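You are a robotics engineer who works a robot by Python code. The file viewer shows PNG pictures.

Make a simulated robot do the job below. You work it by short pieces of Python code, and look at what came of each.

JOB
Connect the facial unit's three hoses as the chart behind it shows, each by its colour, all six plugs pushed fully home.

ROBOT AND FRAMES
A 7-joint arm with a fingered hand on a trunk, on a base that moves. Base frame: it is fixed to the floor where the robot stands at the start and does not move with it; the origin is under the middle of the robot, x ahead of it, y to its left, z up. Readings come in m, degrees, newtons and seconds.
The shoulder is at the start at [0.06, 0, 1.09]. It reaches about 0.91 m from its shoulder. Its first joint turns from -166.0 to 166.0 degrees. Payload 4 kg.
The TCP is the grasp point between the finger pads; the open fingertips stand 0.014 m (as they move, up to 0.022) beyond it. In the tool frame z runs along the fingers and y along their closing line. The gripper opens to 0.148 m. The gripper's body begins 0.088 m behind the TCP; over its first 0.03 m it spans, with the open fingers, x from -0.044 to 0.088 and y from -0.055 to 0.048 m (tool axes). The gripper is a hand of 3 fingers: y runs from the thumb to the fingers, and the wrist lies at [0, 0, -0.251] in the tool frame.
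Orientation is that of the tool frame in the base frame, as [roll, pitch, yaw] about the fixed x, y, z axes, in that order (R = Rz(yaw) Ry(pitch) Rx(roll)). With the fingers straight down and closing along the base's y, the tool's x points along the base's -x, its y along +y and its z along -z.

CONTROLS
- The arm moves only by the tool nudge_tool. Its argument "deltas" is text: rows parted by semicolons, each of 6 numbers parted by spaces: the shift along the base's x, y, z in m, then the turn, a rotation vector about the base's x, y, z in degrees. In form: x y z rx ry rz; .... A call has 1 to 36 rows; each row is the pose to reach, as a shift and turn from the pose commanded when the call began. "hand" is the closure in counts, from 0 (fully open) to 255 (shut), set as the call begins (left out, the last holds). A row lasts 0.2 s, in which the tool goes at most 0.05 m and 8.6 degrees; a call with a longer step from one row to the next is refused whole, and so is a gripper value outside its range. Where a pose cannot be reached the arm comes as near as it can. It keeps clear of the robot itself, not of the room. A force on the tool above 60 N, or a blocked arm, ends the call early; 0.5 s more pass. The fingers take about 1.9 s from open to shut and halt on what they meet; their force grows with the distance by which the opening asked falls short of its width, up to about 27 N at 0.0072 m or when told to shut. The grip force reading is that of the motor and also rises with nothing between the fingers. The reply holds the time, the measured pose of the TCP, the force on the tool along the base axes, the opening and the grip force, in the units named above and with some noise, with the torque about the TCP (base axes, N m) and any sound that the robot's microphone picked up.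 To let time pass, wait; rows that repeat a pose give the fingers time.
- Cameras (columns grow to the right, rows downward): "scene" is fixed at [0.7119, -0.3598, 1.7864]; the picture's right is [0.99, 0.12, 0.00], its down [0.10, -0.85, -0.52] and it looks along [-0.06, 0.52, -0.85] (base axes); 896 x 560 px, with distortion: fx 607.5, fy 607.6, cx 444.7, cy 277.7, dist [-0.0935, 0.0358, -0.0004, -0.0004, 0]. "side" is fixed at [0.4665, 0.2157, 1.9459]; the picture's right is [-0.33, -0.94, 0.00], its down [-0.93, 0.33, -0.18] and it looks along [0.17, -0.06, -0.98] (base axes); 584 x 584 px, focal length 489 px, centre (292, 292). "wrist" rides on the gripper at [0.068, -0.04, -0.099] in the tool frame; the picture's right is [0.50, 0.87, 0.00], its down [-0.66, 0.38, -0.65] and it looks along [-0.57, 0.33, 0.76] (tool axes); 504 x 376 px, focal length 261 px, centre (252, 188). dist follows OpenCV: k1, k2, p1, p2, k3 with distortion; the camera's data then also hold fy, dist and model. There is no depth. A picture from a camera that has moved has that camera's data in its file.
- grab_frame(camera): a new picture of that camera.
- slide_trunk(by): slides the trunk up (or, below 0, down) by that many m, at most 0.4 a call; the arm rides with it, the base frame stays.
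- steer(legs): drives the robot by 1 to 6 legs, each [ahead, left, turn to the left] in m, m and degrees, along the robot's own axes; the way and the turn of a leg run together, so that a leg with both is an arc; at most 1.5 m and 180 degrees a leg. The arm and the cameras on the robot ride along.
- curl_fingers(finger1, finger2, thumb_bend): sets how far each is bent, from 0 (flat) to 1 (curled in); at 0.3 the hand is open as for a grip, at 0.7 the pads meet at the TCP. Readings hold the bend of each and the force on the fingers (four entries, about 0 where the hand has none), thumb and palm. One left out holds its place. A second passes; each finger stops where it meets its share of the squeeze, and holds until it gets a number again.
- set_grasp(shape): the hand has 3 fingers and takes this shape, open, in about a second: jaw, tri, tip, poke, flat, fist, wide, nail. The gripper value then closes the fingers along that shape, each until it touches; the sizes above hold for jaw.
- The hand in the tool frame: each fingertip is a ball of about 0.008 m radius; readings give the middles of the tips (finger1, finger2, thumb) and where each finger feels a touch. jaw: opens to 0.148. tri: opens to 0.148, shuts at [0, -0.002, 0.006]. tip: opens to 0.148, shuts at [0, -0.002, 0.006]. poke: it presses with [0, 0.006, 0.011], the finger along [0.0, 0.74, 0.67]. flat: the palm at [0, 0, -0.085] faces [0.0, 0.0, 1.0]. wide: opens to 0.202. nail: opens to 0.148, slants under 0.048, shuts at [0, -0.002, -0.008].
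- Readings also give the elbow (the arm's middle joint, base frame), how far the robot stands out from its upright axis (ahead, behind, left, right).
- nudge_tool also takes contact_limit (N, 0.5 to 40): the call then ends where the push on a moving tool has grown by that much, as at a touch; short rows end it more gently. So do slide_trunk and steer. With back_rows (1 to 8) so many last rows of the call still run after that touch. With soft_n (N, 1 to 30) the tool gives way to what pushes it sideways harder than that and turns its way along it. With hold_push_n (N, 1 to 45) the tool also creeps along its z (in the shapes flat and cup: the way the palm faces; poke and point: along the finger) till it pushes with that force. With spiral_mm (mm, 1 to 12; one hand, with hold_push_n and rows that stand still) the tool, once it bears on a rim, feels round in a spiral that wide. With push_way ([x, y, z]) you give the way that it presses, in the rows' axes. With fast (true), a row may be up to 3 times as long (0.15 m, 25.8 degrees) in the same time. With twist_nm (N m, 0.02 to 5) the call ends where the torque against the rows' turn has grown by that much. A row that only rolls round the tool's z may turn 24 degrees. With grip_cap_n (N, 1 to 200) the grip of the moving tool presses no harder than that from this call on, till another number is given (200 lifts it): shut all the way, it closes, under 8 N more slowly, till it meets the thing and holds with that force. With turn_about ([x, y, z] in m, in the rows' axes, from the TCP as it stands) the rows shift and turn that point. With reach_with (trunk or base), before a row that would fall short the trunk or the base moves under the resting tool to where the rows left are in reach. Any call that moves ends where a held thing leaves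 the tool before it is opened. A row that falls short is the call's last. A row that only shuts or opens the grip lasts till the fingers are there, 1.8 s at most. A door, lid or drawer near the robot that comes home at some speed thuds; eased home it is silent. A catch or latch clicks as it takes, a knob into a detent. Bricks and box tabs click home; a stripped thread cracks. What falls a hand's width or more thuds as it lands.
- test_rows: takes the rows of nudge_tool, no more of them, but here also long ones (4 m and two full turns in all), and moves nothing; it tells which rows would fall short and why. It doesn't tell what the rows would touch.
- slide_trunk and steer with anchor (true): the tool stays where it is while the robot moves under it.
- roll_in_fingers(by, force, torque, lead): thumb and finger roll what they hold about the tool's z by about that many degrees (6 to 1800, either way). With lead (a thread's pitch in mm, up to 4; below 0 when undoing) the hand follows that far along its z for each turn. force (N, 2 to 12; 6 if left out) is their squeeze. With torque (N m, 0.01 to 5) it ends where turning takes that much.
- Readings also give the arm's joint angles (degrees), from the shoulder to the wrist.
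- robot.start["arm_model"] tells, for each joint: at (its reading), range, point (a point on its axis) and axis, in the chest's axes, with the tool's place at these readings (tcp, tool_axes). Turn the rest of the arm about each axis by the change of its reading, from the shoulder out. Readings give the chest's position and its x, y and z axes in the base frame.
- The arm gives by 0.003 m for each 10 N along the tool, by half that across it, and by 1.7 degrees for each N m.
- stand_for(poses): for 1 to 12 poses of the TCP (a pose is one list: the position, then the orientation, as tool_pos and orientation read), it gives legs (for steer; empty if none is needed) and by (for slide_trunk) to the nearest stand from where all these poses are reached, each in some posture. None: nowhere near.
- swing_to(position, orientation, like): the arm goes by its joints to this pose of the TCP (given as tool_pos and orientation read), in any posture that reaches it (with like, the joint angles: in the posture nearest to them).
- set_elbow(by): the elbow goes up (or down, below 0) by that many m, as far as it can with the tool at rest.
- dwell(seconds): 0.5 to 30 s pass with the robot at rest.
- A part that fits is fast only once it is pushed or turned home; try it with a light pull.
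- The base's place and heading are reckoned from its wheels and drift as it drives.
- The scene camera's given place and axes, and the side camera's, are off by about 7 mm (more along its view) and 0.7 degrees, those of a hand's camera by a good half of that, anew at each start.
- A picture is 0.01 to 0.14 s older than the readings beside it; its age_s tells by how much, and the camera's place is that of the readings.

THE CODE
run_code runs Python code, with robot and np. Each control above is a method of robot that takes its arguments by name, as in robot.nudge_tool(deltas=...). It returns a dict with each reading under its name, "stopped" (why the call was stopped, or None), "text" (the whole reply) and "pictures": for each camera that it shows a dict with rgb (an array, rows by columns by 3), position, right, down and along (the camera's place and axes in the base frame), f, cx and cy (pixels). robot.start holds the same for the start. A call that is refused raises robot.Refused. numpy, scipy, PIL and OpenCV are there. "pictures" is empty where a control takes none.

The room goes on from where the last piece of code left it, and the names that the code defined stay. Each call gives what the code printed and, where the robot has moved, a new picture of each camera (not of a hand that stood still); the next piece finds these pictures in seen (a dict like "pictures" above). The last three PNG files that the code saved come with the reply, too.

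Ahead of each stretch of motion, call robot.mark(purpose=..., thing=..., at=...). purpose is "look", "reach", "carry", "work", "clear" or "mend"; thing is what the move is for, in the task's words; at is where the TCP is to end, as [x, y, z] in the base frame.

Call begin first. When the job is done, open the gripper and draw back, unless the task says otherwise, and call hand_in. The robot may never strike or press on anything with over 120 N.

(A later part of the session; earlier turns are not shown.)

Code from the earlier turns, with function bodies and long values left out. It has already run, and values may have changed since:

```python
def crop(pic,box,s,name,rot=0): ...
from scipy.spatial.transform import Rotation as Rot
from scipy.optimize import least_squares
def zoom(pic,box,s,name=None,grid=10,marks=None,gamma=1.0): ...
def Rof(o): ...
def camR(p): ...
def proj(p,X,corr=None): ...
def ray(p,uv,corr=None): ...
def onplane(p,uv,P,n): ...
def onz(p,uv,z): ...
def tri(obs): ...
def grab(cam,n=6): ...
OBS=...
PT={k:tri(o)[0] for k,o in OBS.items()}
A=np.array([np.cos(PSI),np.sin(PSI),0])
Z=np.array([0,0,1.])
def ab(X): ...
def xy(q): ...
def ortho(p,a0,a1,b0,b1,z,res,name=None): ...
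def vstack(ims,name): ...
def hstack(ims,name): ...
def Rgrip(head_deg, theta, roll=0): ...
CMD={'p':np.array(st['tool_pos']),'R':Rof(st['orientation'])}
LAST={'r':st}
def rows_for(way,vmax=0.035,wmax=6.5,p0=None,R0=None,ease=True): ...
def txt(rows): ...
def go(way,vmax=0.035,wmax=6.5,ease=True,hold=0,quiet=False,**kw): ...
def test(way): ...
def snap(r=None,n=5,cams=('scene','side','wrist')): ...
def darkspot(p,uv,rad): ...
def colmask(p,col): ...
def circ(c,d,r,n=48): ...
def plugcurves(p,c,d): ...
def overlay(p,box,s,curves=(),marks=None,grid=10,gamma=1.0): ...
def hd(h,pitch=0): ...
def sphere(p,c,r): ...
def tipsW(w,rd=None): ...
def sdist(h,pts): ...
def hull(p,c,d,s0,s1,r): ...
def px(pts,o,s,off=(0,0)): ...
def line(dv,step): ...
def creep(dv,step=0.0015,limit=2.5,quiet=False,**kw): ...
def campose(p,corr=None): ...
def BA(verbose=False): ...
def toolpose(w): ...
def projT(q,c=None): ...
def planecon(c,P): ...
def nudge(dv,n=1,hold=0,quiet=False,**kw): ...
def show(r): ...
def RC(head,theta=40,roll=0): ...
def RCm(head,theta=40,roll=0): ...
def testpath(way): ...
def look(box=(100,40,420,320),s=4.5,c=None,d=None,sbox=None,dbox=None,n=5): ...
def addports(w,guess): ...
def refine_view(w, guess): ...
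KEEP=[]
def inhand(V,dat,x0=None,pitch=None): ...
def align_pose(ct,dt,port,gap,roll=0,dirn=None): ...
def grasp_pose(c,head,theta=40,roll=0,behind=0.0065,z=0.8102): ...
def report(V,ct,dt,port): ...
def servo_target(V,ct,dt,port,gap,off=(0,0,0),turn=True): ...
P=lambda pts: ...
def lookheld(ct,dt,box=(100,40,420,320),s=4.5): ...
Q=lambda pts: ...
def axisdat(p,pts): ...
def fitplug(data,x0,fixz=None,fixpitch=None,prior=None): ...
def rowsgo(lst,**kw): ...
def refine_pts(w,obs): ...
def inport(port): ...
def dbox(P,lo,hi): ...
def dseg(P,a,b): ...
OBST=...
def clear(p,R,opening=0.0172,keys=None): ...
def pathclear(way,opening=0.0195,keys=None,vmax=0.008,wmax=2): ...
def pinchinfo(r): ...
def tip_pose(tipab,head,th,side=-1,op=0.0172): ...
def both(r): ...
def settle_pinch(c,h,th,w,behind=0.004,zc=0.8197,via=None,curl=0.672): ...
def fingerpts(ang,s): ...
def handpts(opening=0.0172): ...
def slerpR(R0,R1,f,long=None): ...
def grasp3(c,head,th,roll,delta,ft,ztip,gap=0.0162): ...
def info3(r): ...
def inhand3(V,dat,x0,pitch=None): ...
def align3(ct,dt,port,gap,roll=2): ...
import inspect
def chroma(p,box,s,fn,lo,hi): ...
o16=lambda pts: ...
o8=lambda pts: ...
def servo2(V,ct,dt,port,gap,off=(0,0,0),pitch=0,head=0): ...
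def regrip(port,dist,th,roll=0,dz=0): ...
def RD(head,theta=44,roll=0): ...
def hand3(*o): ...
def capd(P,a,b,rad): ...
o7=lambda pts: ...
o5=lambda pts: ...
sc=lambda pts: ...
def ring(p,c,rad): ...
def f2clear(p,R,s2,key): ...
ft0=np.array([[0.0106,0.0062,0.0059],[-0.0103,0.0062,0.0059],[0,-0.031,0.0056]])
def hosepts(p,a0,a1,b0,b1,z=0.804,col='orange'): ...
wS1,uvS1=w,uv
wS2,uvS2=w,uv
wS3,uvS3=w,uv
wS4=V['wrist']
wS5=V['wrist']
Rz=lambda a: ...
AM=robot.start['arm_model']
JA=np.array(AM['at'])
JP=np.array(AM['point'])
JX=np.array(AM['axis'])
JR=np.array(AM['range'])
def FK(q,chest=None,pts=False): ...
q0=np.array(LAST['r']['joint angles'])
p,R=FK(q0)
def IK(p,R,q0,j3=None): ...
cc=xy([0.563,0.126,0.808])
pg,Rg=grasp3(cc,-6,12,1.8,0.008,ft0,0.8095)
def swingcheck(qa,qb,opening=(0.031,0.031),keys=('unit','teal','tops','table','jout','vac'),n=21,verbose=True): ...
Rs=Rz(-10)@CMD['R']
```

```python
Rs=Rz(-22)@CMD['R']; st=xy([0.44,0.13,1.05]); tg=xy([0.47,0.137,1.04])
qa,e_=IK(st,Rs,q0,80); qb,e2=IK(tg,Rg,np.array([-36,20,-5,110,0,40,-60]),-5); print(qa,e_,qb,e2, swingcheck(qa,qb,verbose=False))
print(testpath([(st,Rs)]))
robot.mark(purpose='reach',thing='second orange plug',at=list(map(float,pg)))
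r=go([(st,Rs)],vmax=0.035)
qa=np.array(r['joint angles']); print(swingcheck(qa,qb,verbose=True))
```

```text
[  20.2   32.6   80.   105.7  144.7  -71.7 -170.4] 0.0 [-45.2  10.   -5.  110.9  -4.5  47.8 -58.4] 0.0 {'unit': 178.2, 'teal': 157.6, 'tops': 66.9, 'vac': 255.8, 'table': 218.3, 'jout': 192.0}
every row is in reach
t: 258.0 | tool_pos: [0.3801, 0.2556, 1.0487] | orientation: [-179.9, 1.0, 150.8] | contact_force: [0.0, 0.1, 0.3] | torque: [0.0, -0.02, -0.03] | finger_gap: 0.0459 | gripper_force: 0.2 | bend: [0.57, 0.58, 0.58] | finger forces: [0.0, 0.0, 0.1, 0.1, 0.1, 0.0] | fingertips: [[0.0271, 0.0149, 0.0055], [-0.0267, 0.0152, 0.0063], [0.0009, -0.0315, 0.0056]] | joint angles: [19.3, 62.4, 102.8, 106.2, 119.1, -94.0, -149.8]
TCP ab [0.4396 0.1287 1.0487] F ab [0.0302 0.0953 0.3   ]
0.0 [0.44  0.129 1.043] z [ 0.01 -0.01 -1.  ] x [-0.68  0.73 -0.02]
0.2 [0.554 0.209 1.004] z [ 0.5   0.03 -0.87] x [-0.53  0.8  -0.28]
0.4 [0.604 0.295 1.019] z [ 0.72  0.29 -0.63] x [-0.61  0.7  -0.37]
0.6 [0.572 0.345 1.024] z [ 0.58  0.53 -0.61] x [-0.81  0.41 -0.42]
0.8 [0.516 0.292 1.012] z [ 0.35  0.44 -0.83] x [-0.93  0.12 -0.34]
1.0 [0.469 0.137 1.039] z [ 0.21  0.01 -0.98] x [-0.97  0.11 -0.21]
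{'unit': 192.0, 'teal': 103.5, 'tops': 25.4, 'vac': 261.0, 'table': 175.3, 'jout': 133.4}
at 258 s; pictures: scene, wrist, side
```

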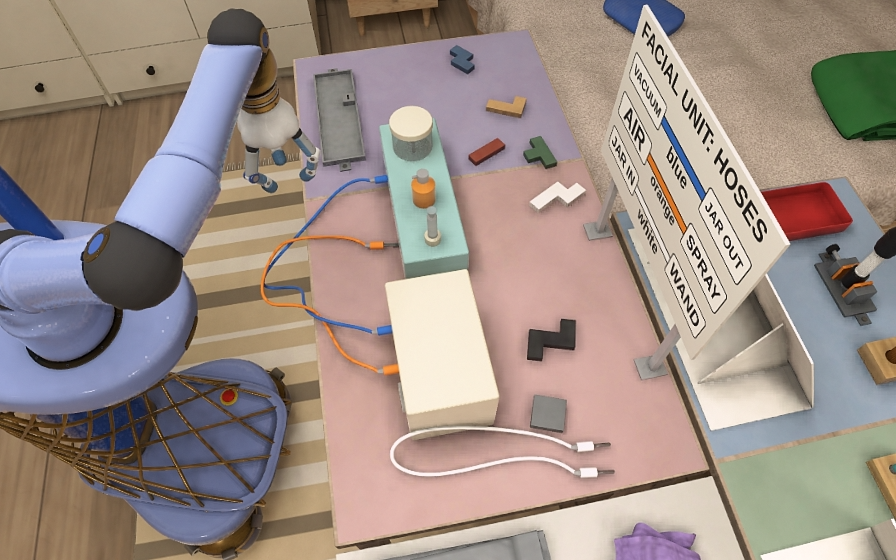

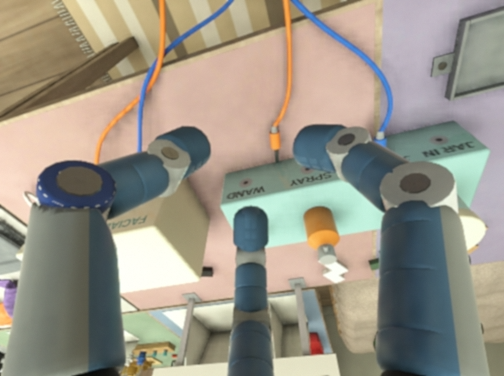

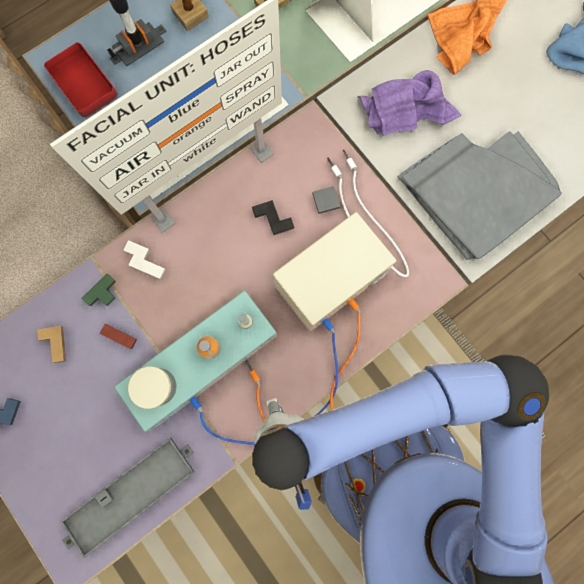

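```python
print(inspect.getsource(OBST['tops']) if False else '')
for tgt in ([0.47,0.137,1.04],[0.43,0.137,1.05],[0.43,0.10,1.07],[0.40,0.12,1.05]):
    for j3 in (-20,-5,10):
        qb,e2=IK(xy(tgt),Rg,np.array([-36,20,j3,110,0,40,-60]),j3); print(tgt,qb,e2,swingcheck(qa,qb,verbose=False,keys=('tops','teal')))
```

```text
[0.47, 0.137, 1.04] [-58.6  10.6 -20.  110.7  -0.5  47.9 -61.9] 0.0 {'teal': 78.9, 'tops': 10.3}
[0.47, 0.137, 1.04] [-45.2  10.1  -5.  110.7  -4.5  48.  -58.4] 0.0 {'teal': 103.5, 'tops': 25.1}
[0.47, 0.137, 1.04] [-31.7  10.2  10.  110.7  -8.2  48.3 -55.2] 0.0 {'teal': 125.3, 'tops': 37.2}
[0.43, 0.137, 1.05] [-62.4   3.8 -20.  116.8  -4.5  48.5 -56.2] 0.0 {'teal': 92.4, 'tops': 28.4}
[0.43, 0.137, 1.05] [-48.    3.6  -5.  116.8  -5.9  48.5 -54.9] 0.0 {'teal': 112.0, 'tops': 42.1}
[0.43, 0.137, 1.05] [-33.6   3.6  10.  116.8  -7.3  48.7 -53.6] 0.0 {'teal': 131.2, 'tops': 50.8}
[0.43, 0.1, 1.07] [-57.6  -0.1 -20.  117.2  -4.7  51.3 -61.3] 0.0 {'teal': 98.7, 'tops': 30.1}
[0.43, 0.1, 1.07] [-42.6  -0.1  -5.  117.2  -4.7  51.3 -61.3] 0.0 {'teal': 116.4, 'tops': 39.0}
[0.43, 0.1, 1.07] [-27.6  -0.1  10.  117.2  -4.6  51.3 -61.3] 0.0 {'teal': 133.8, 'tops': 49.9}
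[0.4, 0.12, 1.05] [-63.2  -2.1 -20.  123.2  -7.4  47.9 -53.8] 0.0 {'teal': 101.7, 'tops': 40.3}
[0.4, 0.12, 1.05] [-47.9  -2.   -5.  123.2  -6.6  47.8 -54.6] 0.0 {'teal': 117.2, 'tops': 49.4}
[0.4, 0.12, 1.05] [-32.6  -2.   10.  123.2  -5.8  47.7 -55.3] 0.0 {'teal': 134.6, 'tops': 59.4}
at 258 s; pictures: none, as the robot has not moved
```

```python
tg=xy([0.43,0.137,1.05]); qb,e2=IK(tg,Rg,np.array([-36,20,5,110,0,40,-60]),5)
eul=lambda R: [float(x) for x in Rot.from_matrix(R).as_euler('xyz',degrees=True)]
r=robot.swing_to(position=list(map(float,tg)),orientation=eul(Rg),like=list(map(float,qb))); LAST['r']=r; show(r)
CMD['p']=tg.copy(); CMD['R']=Rg.copy()
V=snap(n=5); s=V['scene']; sd=V['side']; w=V['wrist']
c=cc.copy(); d=hd(-6)
ims=[]
for p in (s,sd):
    u,v=np.round(proj(p,c+d*0.01)); hh_=25; print(u-hh_,v-hh_); ims.append(overlay(p,(u-hh_,v-hh_,u+hh_,v+hh_),16,plugcurves(p,c,d),gamma=0.8))
hstack(ims,'a.png')
```

```text
t: 261.9 | tool_pos: [0.3681, 0.2605, 1.0505] | orientation: [178.0, 11.9, -168.7] | contact_force: [1.0, -0.2, 0.3] | torque: [0.01, -0.03, 0.02] | finger_gap: 0.0461 | gripper_force: 0.1 | bend: [0.58, 0.58, 0.58] | finger forces: [0.1, 0.0, 0.0, 0.0, 0.0, 0.0] | fingertips: [[0.0271, 0.0149, 0.0055], [-0.0267, 0.0152, 0.0063], [0.0009, -0.0315, 0.0056]] | joint angles: [-30.4, 3.8, 13.1, 117.3, -7.5, 48.0, -53.6]
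TCP ab [0.4296 0.137  1.0505] F ab [ 0.8927 -0.493   0.3   ]
357.0 220.0
227.0 347.0
at 262 s; pictures: scene, wrist, side, a.png
```

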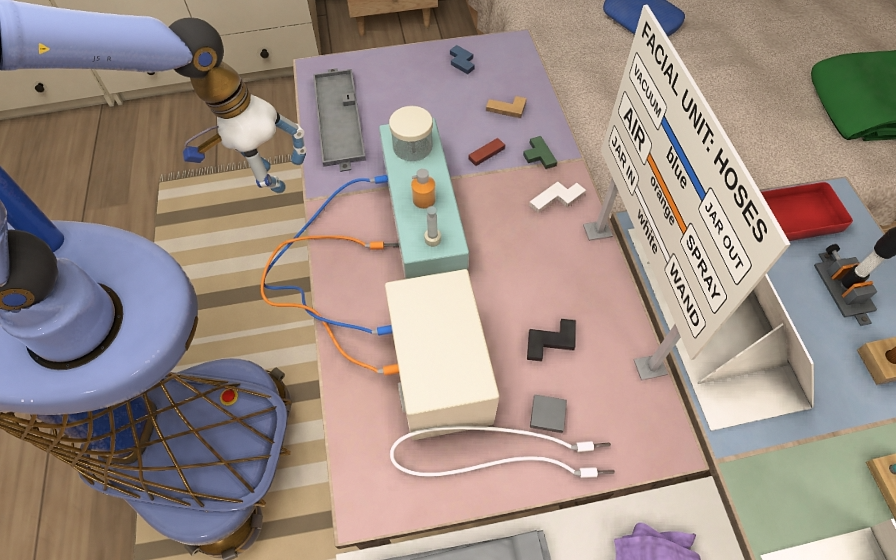

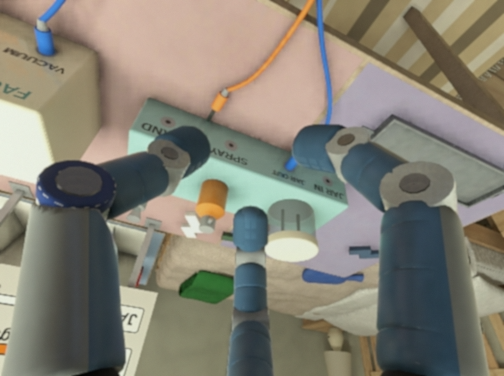

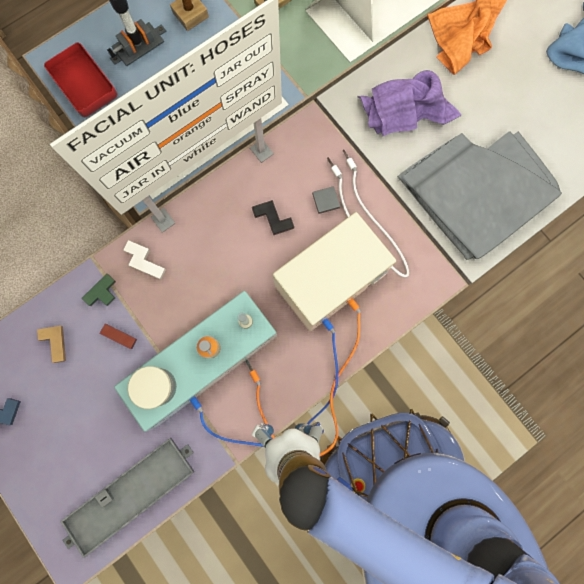

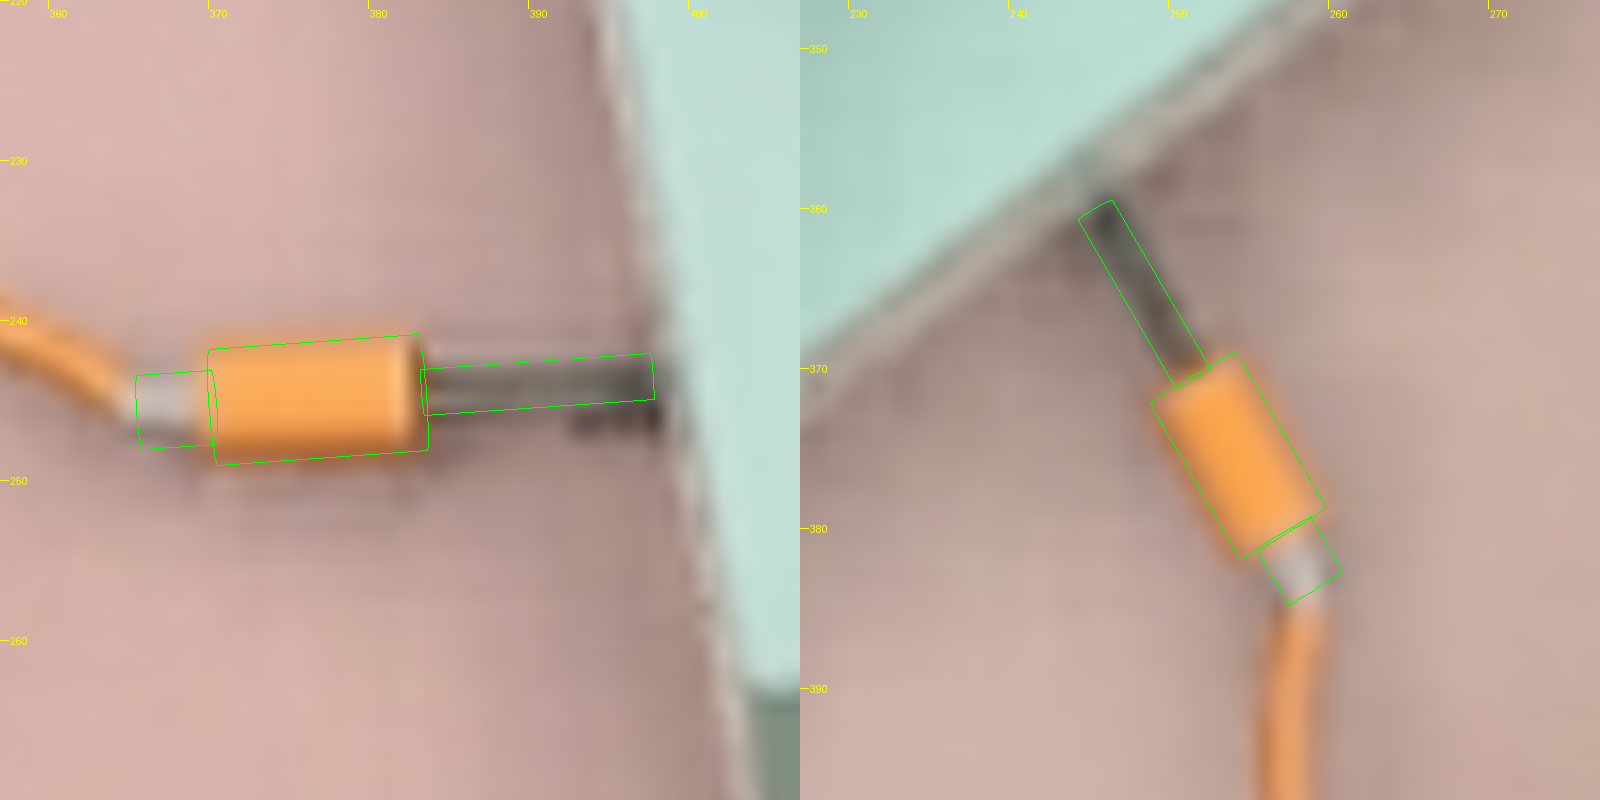

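```python
ims=[]; new=[]
for p,k,seed,rad in [(wS1,'SPRAY',(426,192),14),(wS2,'SPRAY',(433,217),14),(wS3,'SPRAY',(421,232),10),(wS4,'SPRAY',(471,255),10),(wS4,'WAND',(319,313),6),(wS5,'SPRAY',(470,302),8),(wS5,'WAND',(338,336),6),(w,'SPRAY',proj(w,PT['SPRAY']),3),(w,'WAND',proj(w,PT['WAND']),3),(w,'JIN',proj(w,PT['JIN']),3)]:
    uv=darkspot(p,seed,rad); print(k,uv.round(1),(uv-proj(p,PT[k])).round(1)); new.append((k,p,uv))
    h_=int(rad*2.2); ims.append(zoom(p,(uv[0]-h_,uv[1]-h_,uv[0]+h_,uv[1]+h_),85/h_,grid=0,marks=[uv]))
hstack(ims,'a.png')
```

```text
SPRAY [426.4 192.6] [-9.   2.9]
SPRAY [434.1 218.6] [-3.7  3. ]
SPRAY [419.9 232.3] [-2.3  3. ]
SPRAY [470.1 255.3] [-1.7  1.7]
WAND [317.6 312.2] [-0.3  0.1]
SPRAY [468.9 301.7] [0.3 1.3]
WAND [337.2 336.1] [ 0.6 -0.1]
SPRAY [230.6 144.8] [0.5 1. ]
WAND [167.6 121.4] [1.  1.1]
JIN [327.3 180.6] [0.5 0.6]
at 262 s; pictures: a.png
```

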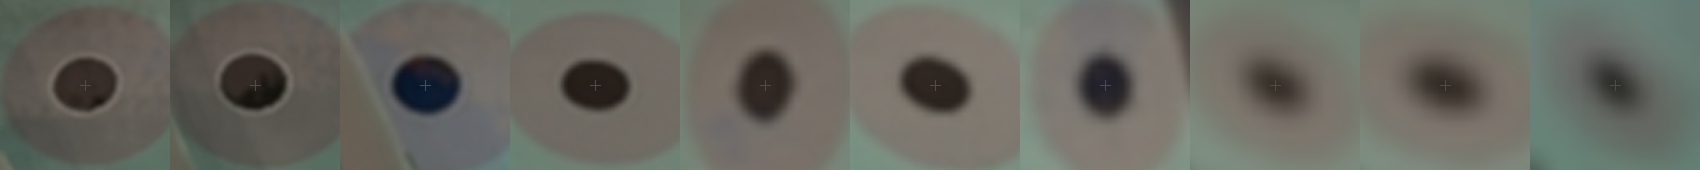

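```python
for k,p,uv in new: OBS[k].append((p,uv)); KEEP.append(p)
BA()
cc=xy([0.5625,0.126,0.808])
for th in (11,13,15):
    pg,Rg=grasp3(cc,-6,th,1.8,0.008,ft0,0.8095)
    ct_=Rg.T@(cc-pg); dt_=Rg.T@hd(-6)
    print(th,ab(pg),clear(pg,Rg,(0.0125,0.031),['teal','tops','table']),[clear(*align3(ct_,dt_,PT['SPRAY'],-x),(0.011,0.0204),['teal','tops']) for x in (0.008,0.014,0.020)])
```

```text
scene [ 3.7531 -1.9884  1.992 ] [-0.2019 -0.4194 -0.0677] sd [3.3722 2.7599 2.9249]
side [ 0.3555  3.61   -0.7733] [0.0618 0.2034 0.0174] sd [3.8766 3.3252 2.6547]
wrist [ 0.1135 -2.8522  0.2004] [ 0.0485  0.0971 -0.1125] sd [0.2526 0.4693 0.5529]
VAC [ 0.5667 -0.0766  0.8408] [0.4 0.3 0.5] [ 0.   0.   0.  -0.1 -0.   0.  -0.1 -0.1 -0.   0.  -0.  -0.  -0.1  0.  -0.  -0. ]
AIR [ 0.567  -0.1516  0.8407] [0.5 0.4 0.5] [-0.1 -0.  -0.  -0.  -0.  -0.1  0.1  0.2  0.  -0.   0.   0.  -0.   0.   0.  -0.1]
WAND [0.605  0.0681 0.841 ] [0.4 0.3 0.5] [ 0.   0.1  0.1 -0.1  0.1  0.  -0.   0.  -0.   0.1 -0.  -0. ]
SPRAY [0.6047 0.1628 0.8412] [0.4 0.3 0.5] [-0.1  0.1 -0.1  0.2  0.  -0.   0.   0.   0.  -0.   0.  -0.   0.  -0.  -0.  -0.1 -0.1 -0.1]
JOUT [0.6048 0.2628 0.8411] [0.5 0.5 0.6] [ 0.  -0.   0.1 -0.  -0.1 -0.   0.   0. ]
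JIN [0.6047 0.3376 0.8412] [0.6 0.8 0.6] [ 0.1 -0.1  0.  -0.   0.  -0.  -0.  -0.   0.   0. ]
11 [0.5544 0.1367 0.8171] {'teal': 7.0, 'tops': 32.0, 'table': 0.4} [{'teal': 9.5, 'tops': 25.2}, {'teal': 3.6, 'tops': 19.2}, {'teal': -2.2, 'tops': 13.2}]
13 [0.5542 0.1367 0.8174] {'teal': 9.1, 'tops': 34.1, 'table': 0.4} [{'teal': 10.8, 'tops': 27.3}, {'teal': 4.8, 'tops': 21.3}, {'teal': -1.2, 'tops': 15.3}]
15 [0.554  0.1368 0.8177] {'teal': 11.3, 'tops': 36.3, 'table': 0.3} [{'teal': 11.6, 'tops': 29.5}, {'teal': 5.6, 'tops': 23.5}, {'teal': -0.4, 'tops': 17.5}]
at 262 s; pictures: none, as the robot has not moved
```

```python
r=robot.curl_fingers(finger1=0.688,finger2=0.688); LAST['r']=r
ft=np.array(r['fingertips']); print(ft)
pg,Rg=grasp3(cc,-6,12,1.8,0.008,ft,0.8095)
way=[(xy([0.525,0.137,0.91]),Rg),(pg+Z*0.02-A*0.002,Rg)]
print(testpath(way+[(pg,Rg)]),pathclear(way,(0.0125,0.031),['teal','tops','jout']))
r=go(way,vmax=0.035,hold=1)
V=snap(n=5); w=V['wrist']; print('TCP cam',ab(toolpose(w)[0]))
overlay(w,(130,60,370,260),6,plugcurves(w,cc,hd(-6)),gamma=0.8).save('a.png')
```

```text
[[ 0.0099  0.0057  0.0056]
 [-0.0108  0.0059  0.0065]
 [ 0.0009 -0.0315  0.0056]]
every row is in reach {'teal': 13.3, 'tops': 35.0, 'jout': 95.4}
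t: 265.2 | tool_pos: [0.4845, 0.2998, 0.8351] | orientation: [178.0, 11.8, -168.6] | contact_force: [-0.6, 0.4, 0.4] | torque: [0.01, 0.01, -0.04] | finger_gap: 0.0228 | gripper_force: 0.1 | bend: [0.68, 0.68, 0.58] | finger forces: [0.0, 0.1, 0.1, 0.0, 0.1, 0.0] | fingertips: [[0.0099, 0.0057, 0.0056], [-0.009, 0.0064, 0.0062], [0.0009, -0.0315, 0.0056]] | joint angles: [-31.7, 42.1, 6.6, 102.9, -18.5, 24.6, -49.3]
TCP ab [0.5525 0.1393 0.8351] F ab [-0.451   0.5627  0.4   ]
TCP cam [0.5505 0.1384 0.8356]
at 265 s; pictures: scene, wrist, side, a.png
```

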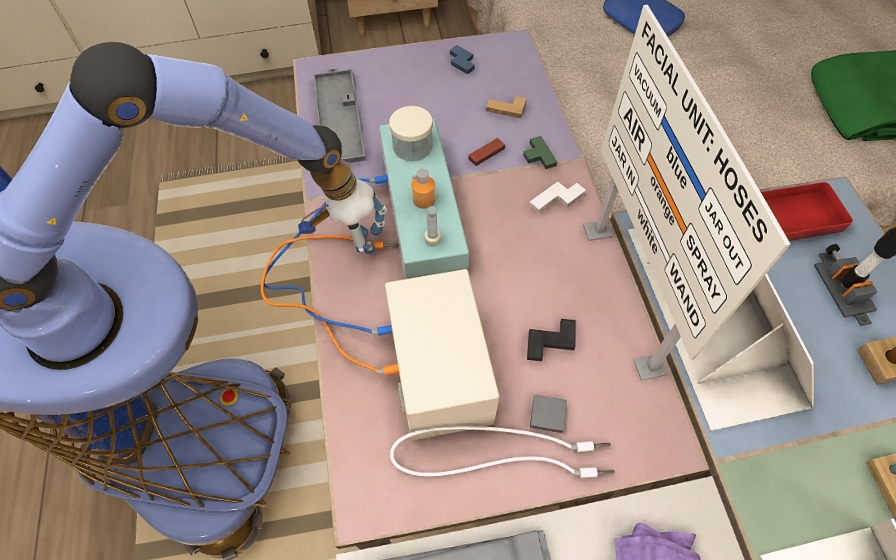

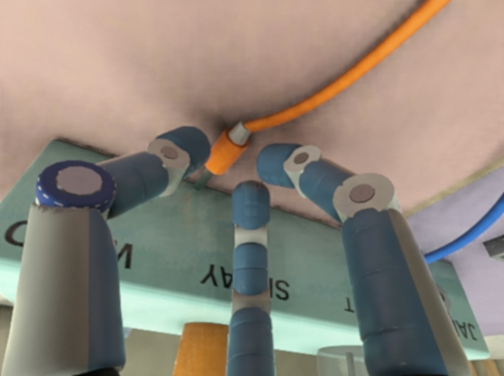

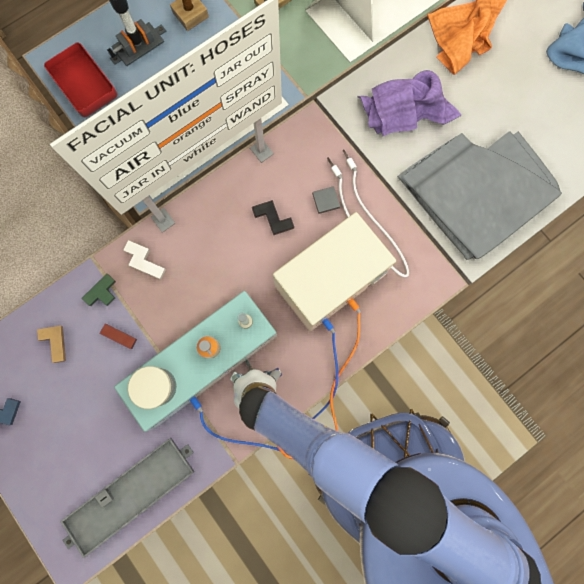

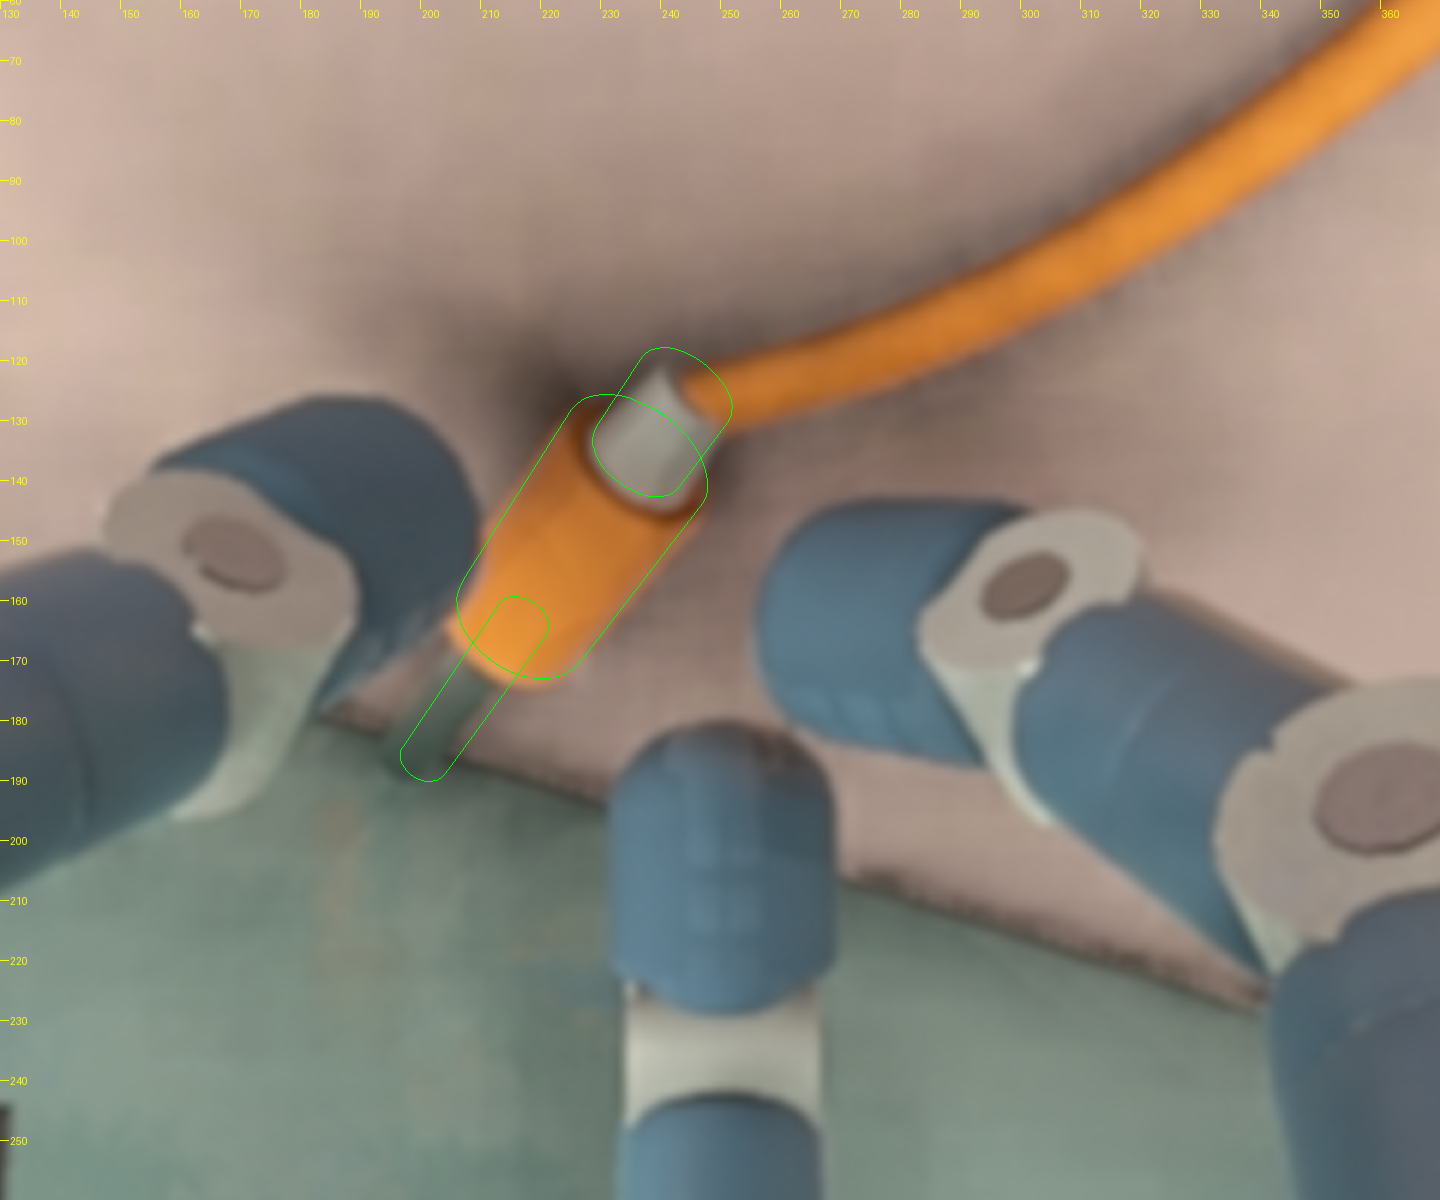

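```python
dat=[(w,'b',np.array(Q([(447,630),(470,668),(525,690),(575,672),(640,600),(700,525),(520,470),(565,415)]))),(w,'p',np.array(Q([(430,680),(388,745),(400,780),(440,765),(480,700)])))]
c,h,pt=fitplug(dat,np.r_[ab(cc),-6,0],fixz=0.8082,fixpitch=0)
T_,R_=toolpose(w); ft=np.array(r['fingertips'])
pg,Rg2=grasp3(c,h,12,1.8,0.008,ft,0.8095); print('target',ab(pg),'delta',ab(pg-T_)*1000,clear(pg,Rg2,(0.0125,0.031),['teal','table']))
tgt=CMD['p']+(pg-T_); Rn=Rg2
r=go([(tgt+Z*0.010,Rn),(tgt+Z*0.001,Rn)],vmax=0.005,wmax=2,hold=1,contact_limit=4); info3(r)
w=grab('wrist',4); print('TCP cam',ab(toolpose(w)[0]))
overlay(w,(130,60,370,260),6,plugcurves(w,c,hd(h)),gamma=0.8).save('a.png')
```

```text
plug [ 0.5638  0.1254  0.8087 -7.9314 -0.352 ] sd [0.0005 0.0001 0.0004 0.3396 0.425 ] res [ 0.   0.5  0.3  1.2  1.7  1.3  1.8  1.   0.8 -0.1 -0.6  0.6 -1.   0.7 -0.4]
target [0.556  0.1366 0.8169] delta [  5.5562  -1.7984 -18.7064] {'teal': 6.1, 'table': -0.1}
t: 266.9 | tool_pos: [0.4918, 0.2984, 0.8185] | orientation: [178.1, 11.9, -170.5] | contact_force: [-1.2, 0.1, 0.0] | torque: [0.0, -0.02, -0.01] | finger_gap: 0.0228 | gripper_force: 0.1 | bend: [0.68, 0.68, 0.58] | finger forces: [0.0, 0.1, 0.0, 0.1, 0.0, 0.1] | fingertips: [[0.0099, 0.0057, 0.0056], [-0.009, 0.0064, 0.0062], [0.0009, -0.0315, 0.0056]] | joint angles: [-32.3, 44.8, 5.4, 101.2, -18.5, 23.6, -47.6]
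TCP ab [0.559  0.1357 0.8185] F ab [-1.1136  0.4582  0.    ]
0 tip [0.5513 0.1428 0.8112] no touch
1 tip [0.5699 0.1408 0.8145] no touch
2 tip [0.5551 0.1047 0.8118] no touch
TCP cam [0.5569 0.1359 0.8203]
at 267 s; pictures: scene, wrist, side, a.png
```

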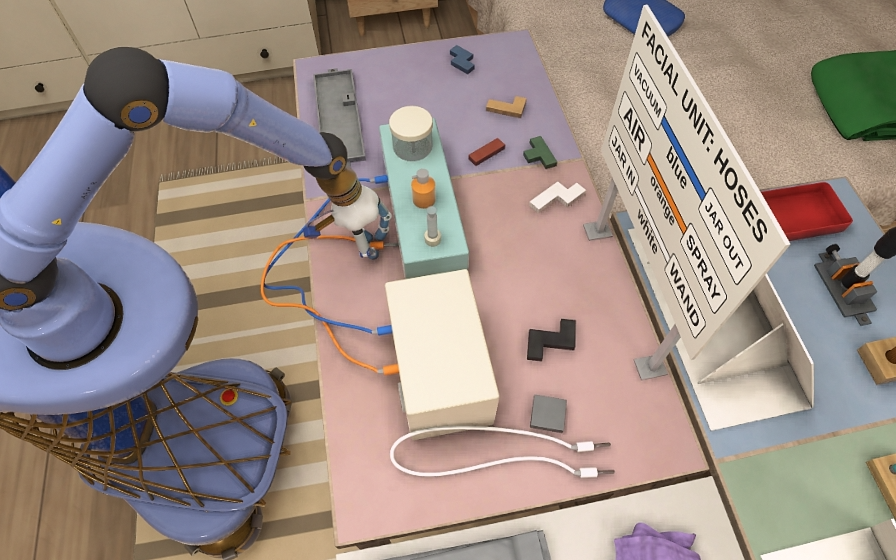

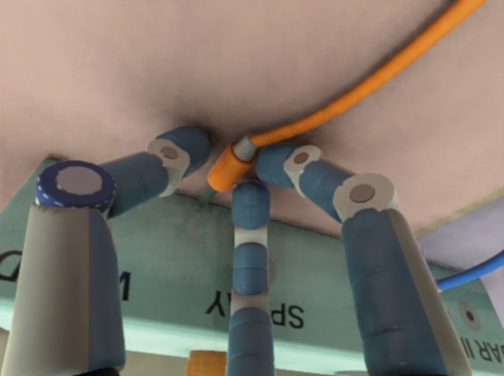

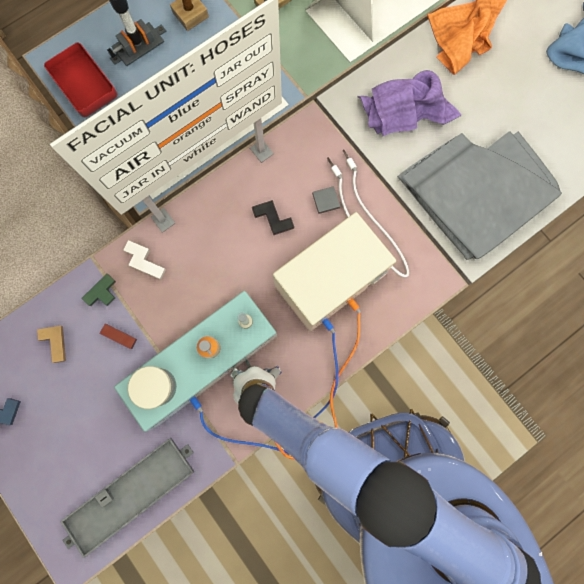

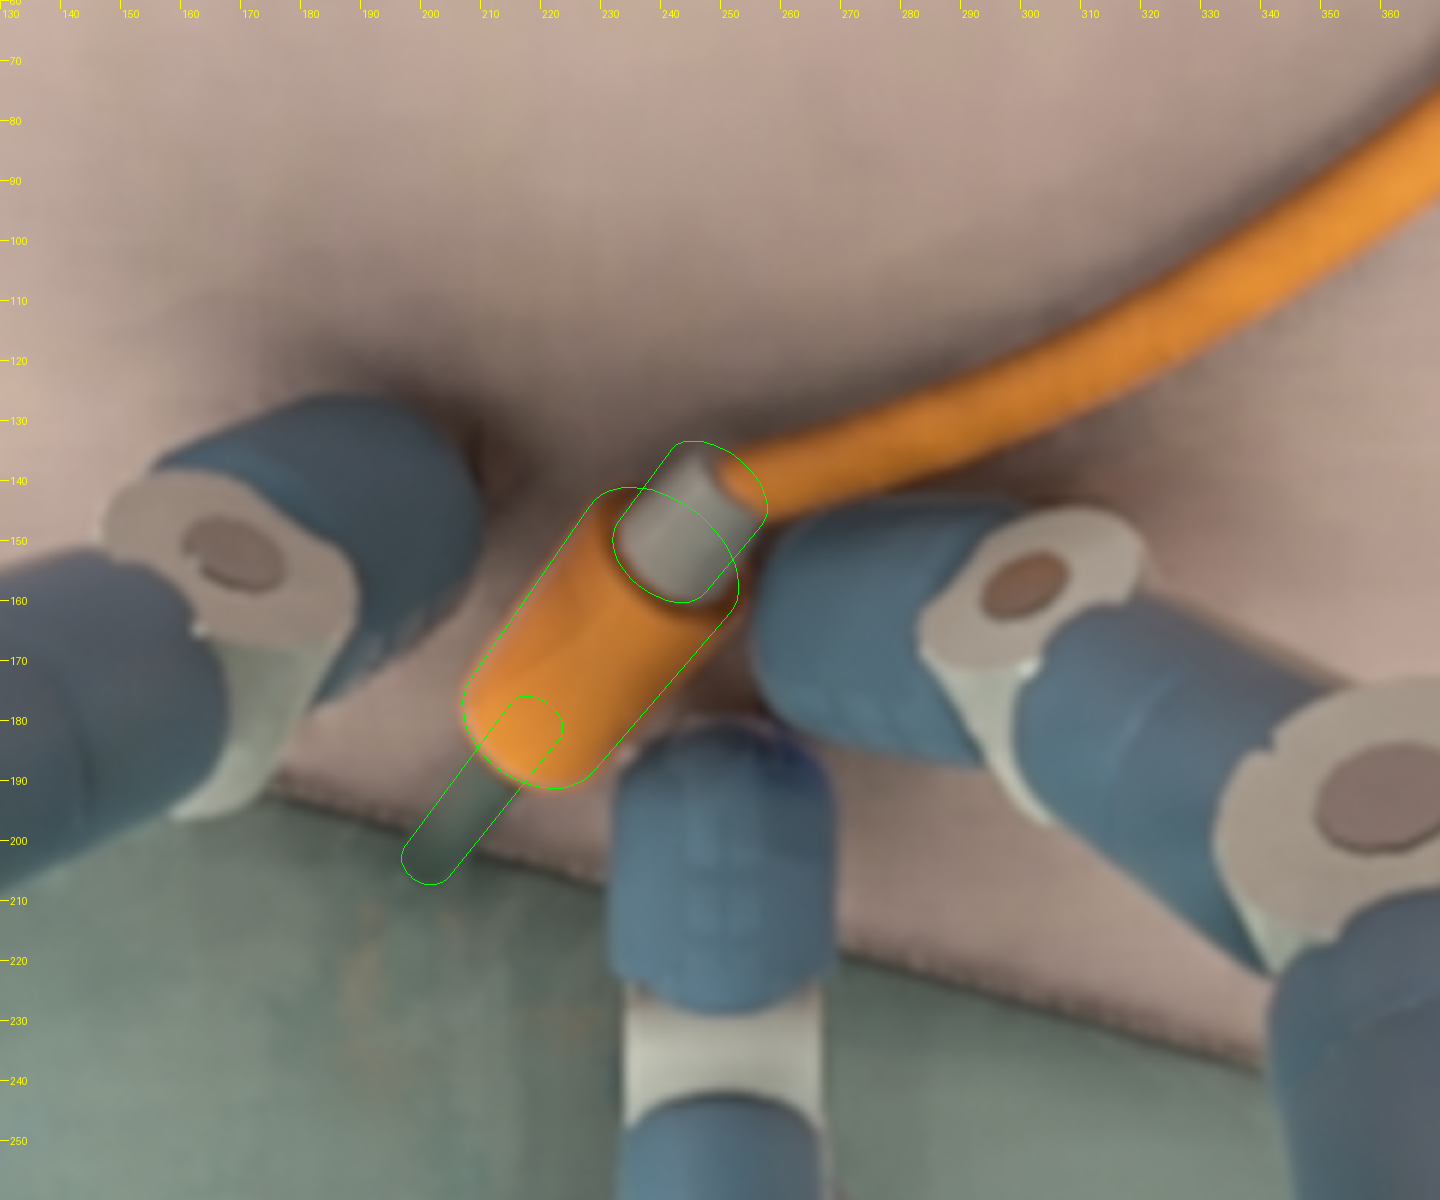

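```python
T_,R_=toolpose(w); print(R_.T@(c-T_))
r=rowsgo([(-0.3,0,-1.2),(-0.5,0,-2.0),(-0.5,0,-2.0),(-0.5,0,-2.0)]); info3(r)
w=grab('wrist',4); T_,R_=toolpose(w); print('TCP cam',ab(T_),R_.T@(c-T_))
overlay(w,(130,60,370,260),6,plugcurves(w,c,hd(h)),gamma=0.8).save('a.png')
```

```text
[-0.0057 -0.0098  0.0127]
t: 267.8 | tool_pos: [0.49, 0.2983, 0.8183] | orientation: [178.1, 11.9, -170.6] | contact_force: [0.4, -0.3, 0.8] | mean force: [0.15, -0.26, -0.19] | torque: [-0.02, 0.0, 0.03] | finger_gap: 0.0228 | gripper_force: 0.0 | bend: [0.68, 0.68, 0.58] | finger forces: [0.0, 0.0, 0.1, 0.1, 0.0, 0.0] | fingertips: [[0.0099, 0.0057, 0.0056], [-0.009, 0.0064, 0.0062], [0.0009, -0.0315, 0.0056]] | joint angles: [-32.5, 44.9, 5.3, 101.3, -18.6, 23.3, -47.4]
TCP ab [0.5573 0.1362 0.8183] F ab [ 0.0644 -0.2932 -0.19  ]
0 tip [0.5496 0.1432 0.811 ] no touch
1 tip [0.5681 0.1413 0.8143] no touch
2 tip [0.5533 0.1051 0.8116] no touch
TCP cam [0.5568 0.1356 0.8186] [-0.0062 -0.0094  0.011 ]
at 268 s; pictures: scene, wrist, side, a.png
```

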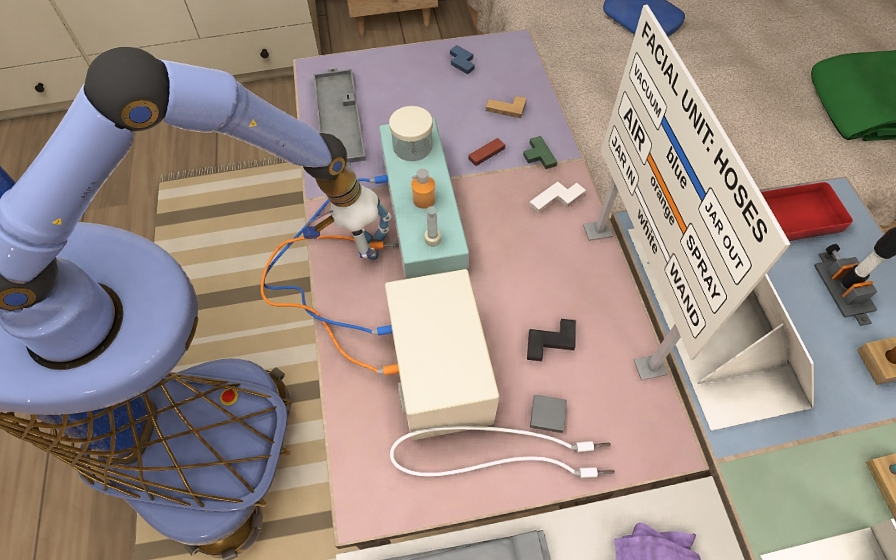

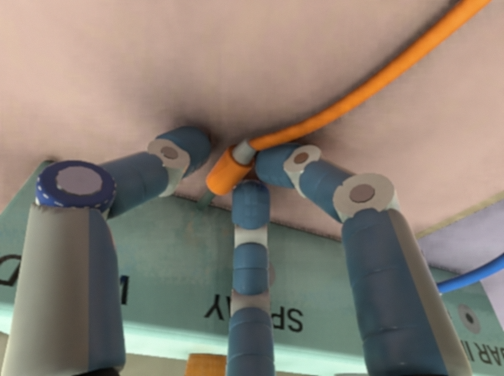

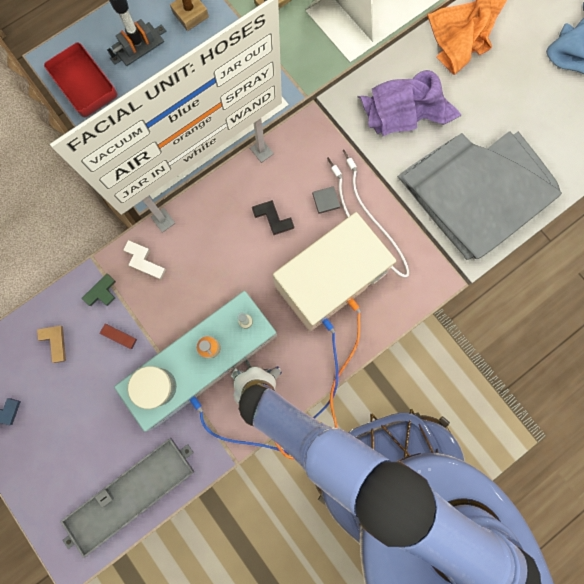

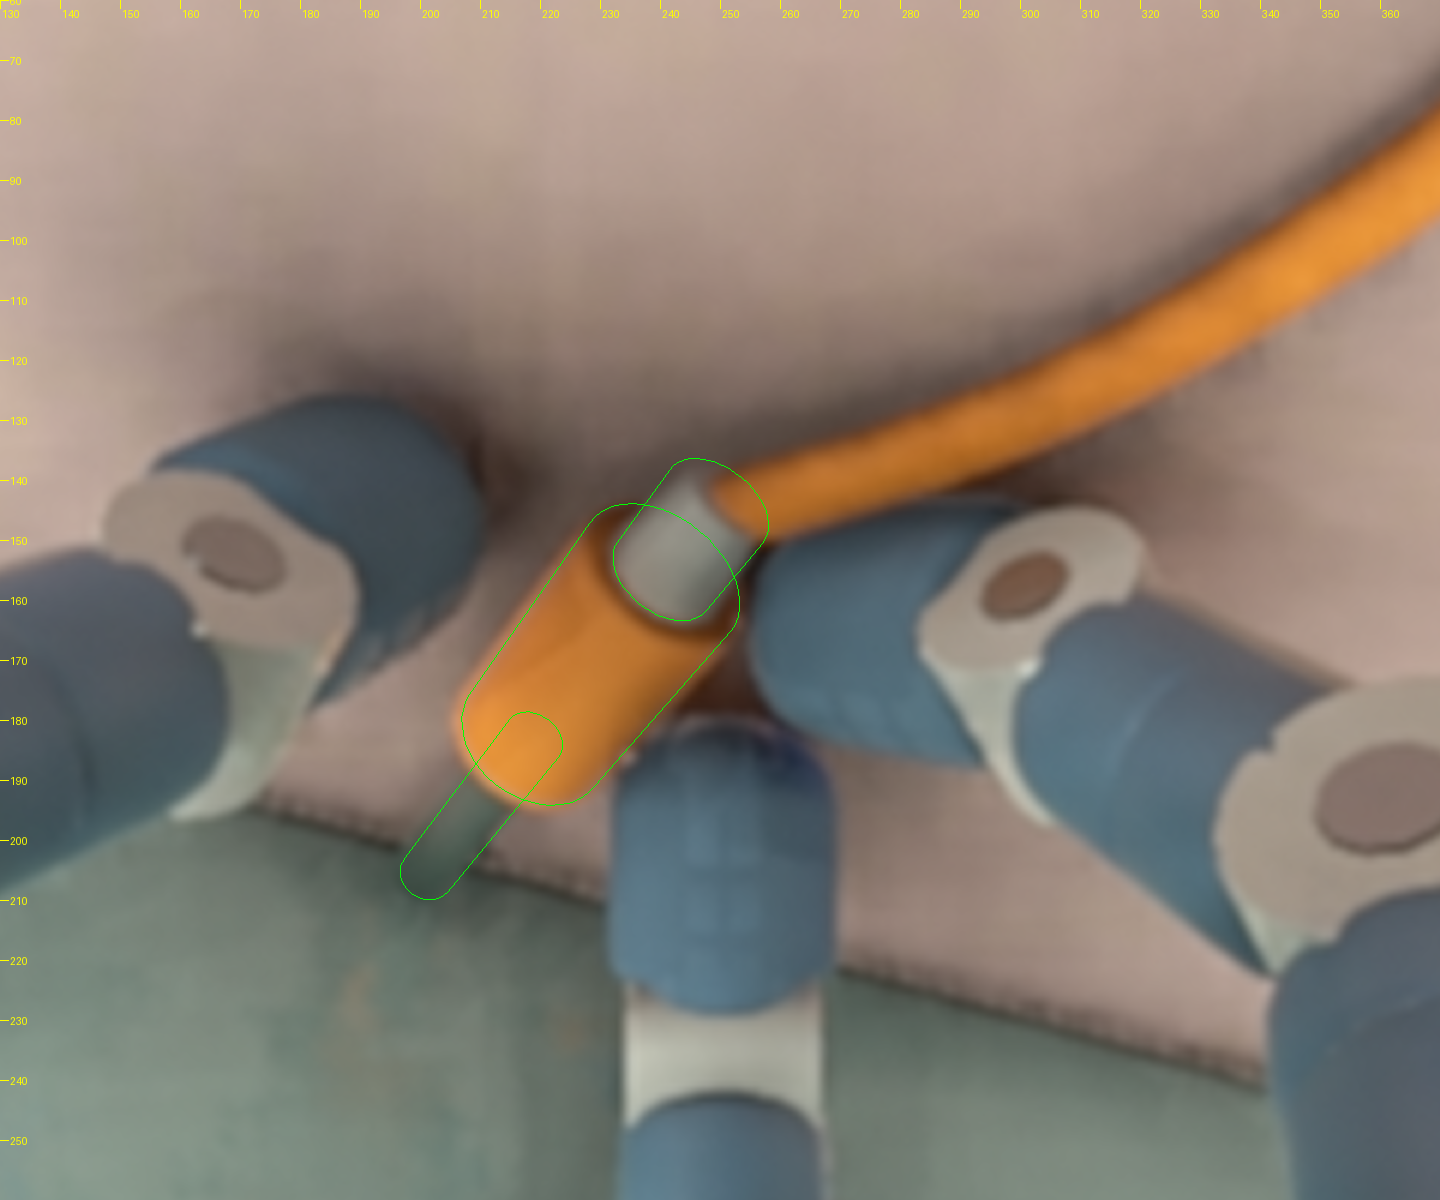

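```python
r=rowsgo([(-0.2,0,-1.3),(-0.2,0,-1.3),(-0.2,0,-1.3)]); info3(r)
if max(r['finger forces'])<1.0:
    r=robot.curl_fingers(thumb_bend=0.675); LAST['r']=r; show(r); info3(r)
w=grab('wrist',4); T_,R_=toolpose(w); print('TCP cam',ab(T_),R_.T@(c-T_))
overlay(w,(130,60,370,260),6,plugcurves(w,c,hd(h)),gamma=0.8).save('a.png')
```

```text
t: 268.9 | tool_pos: [0.4907, 0.2987, 0.8166] | orientation: [178.1, 11.9, -170.6] | contact_force: [0.2, 0.0, 1.0] | mean force: [-0.02, -0.13, 1.26] | torque: [0.02, 0.01, -0.01] | finger_gap: 0.023 | gripper_force: 1.2 | bend: [0.68, 0.68, 0.58] | finger forces: [1.7, 0.0, 0.0, 0.0, 0.0, 0.0] | fingertips: [[0.0099, 0.0057, 0.0056], [-0.009, 0.0064, 0.0062], [0.0009, -0.0315, 0.0056]] | touch: [[0.0111, 0.001, 0.0151], -, -] | joint angles: [-32.5, 45.0, 5.3, 101.3, -18.6, 23.3, -47.4]
TCP ab [0.558  0.1363 0.8166] F ab [-0.0584 -0.1179  1.26  ]
0 tip [0.5504 0.1434 0.8093] touch [0.5506 0.1389 0.7996] touch-tip tool [ 1.2 -4.7  9.5] up -9.7
1 tip [0.5689 0.1414 0.8126] no touch
2 tip [0.5541 0.1053 0.8099] no touch
TCP cam [0.5577 0.1363 0.8176] [-0.0056 -0.0102  0.0099]
at 269 s; pictures: scene, wrist, side, a.png
```

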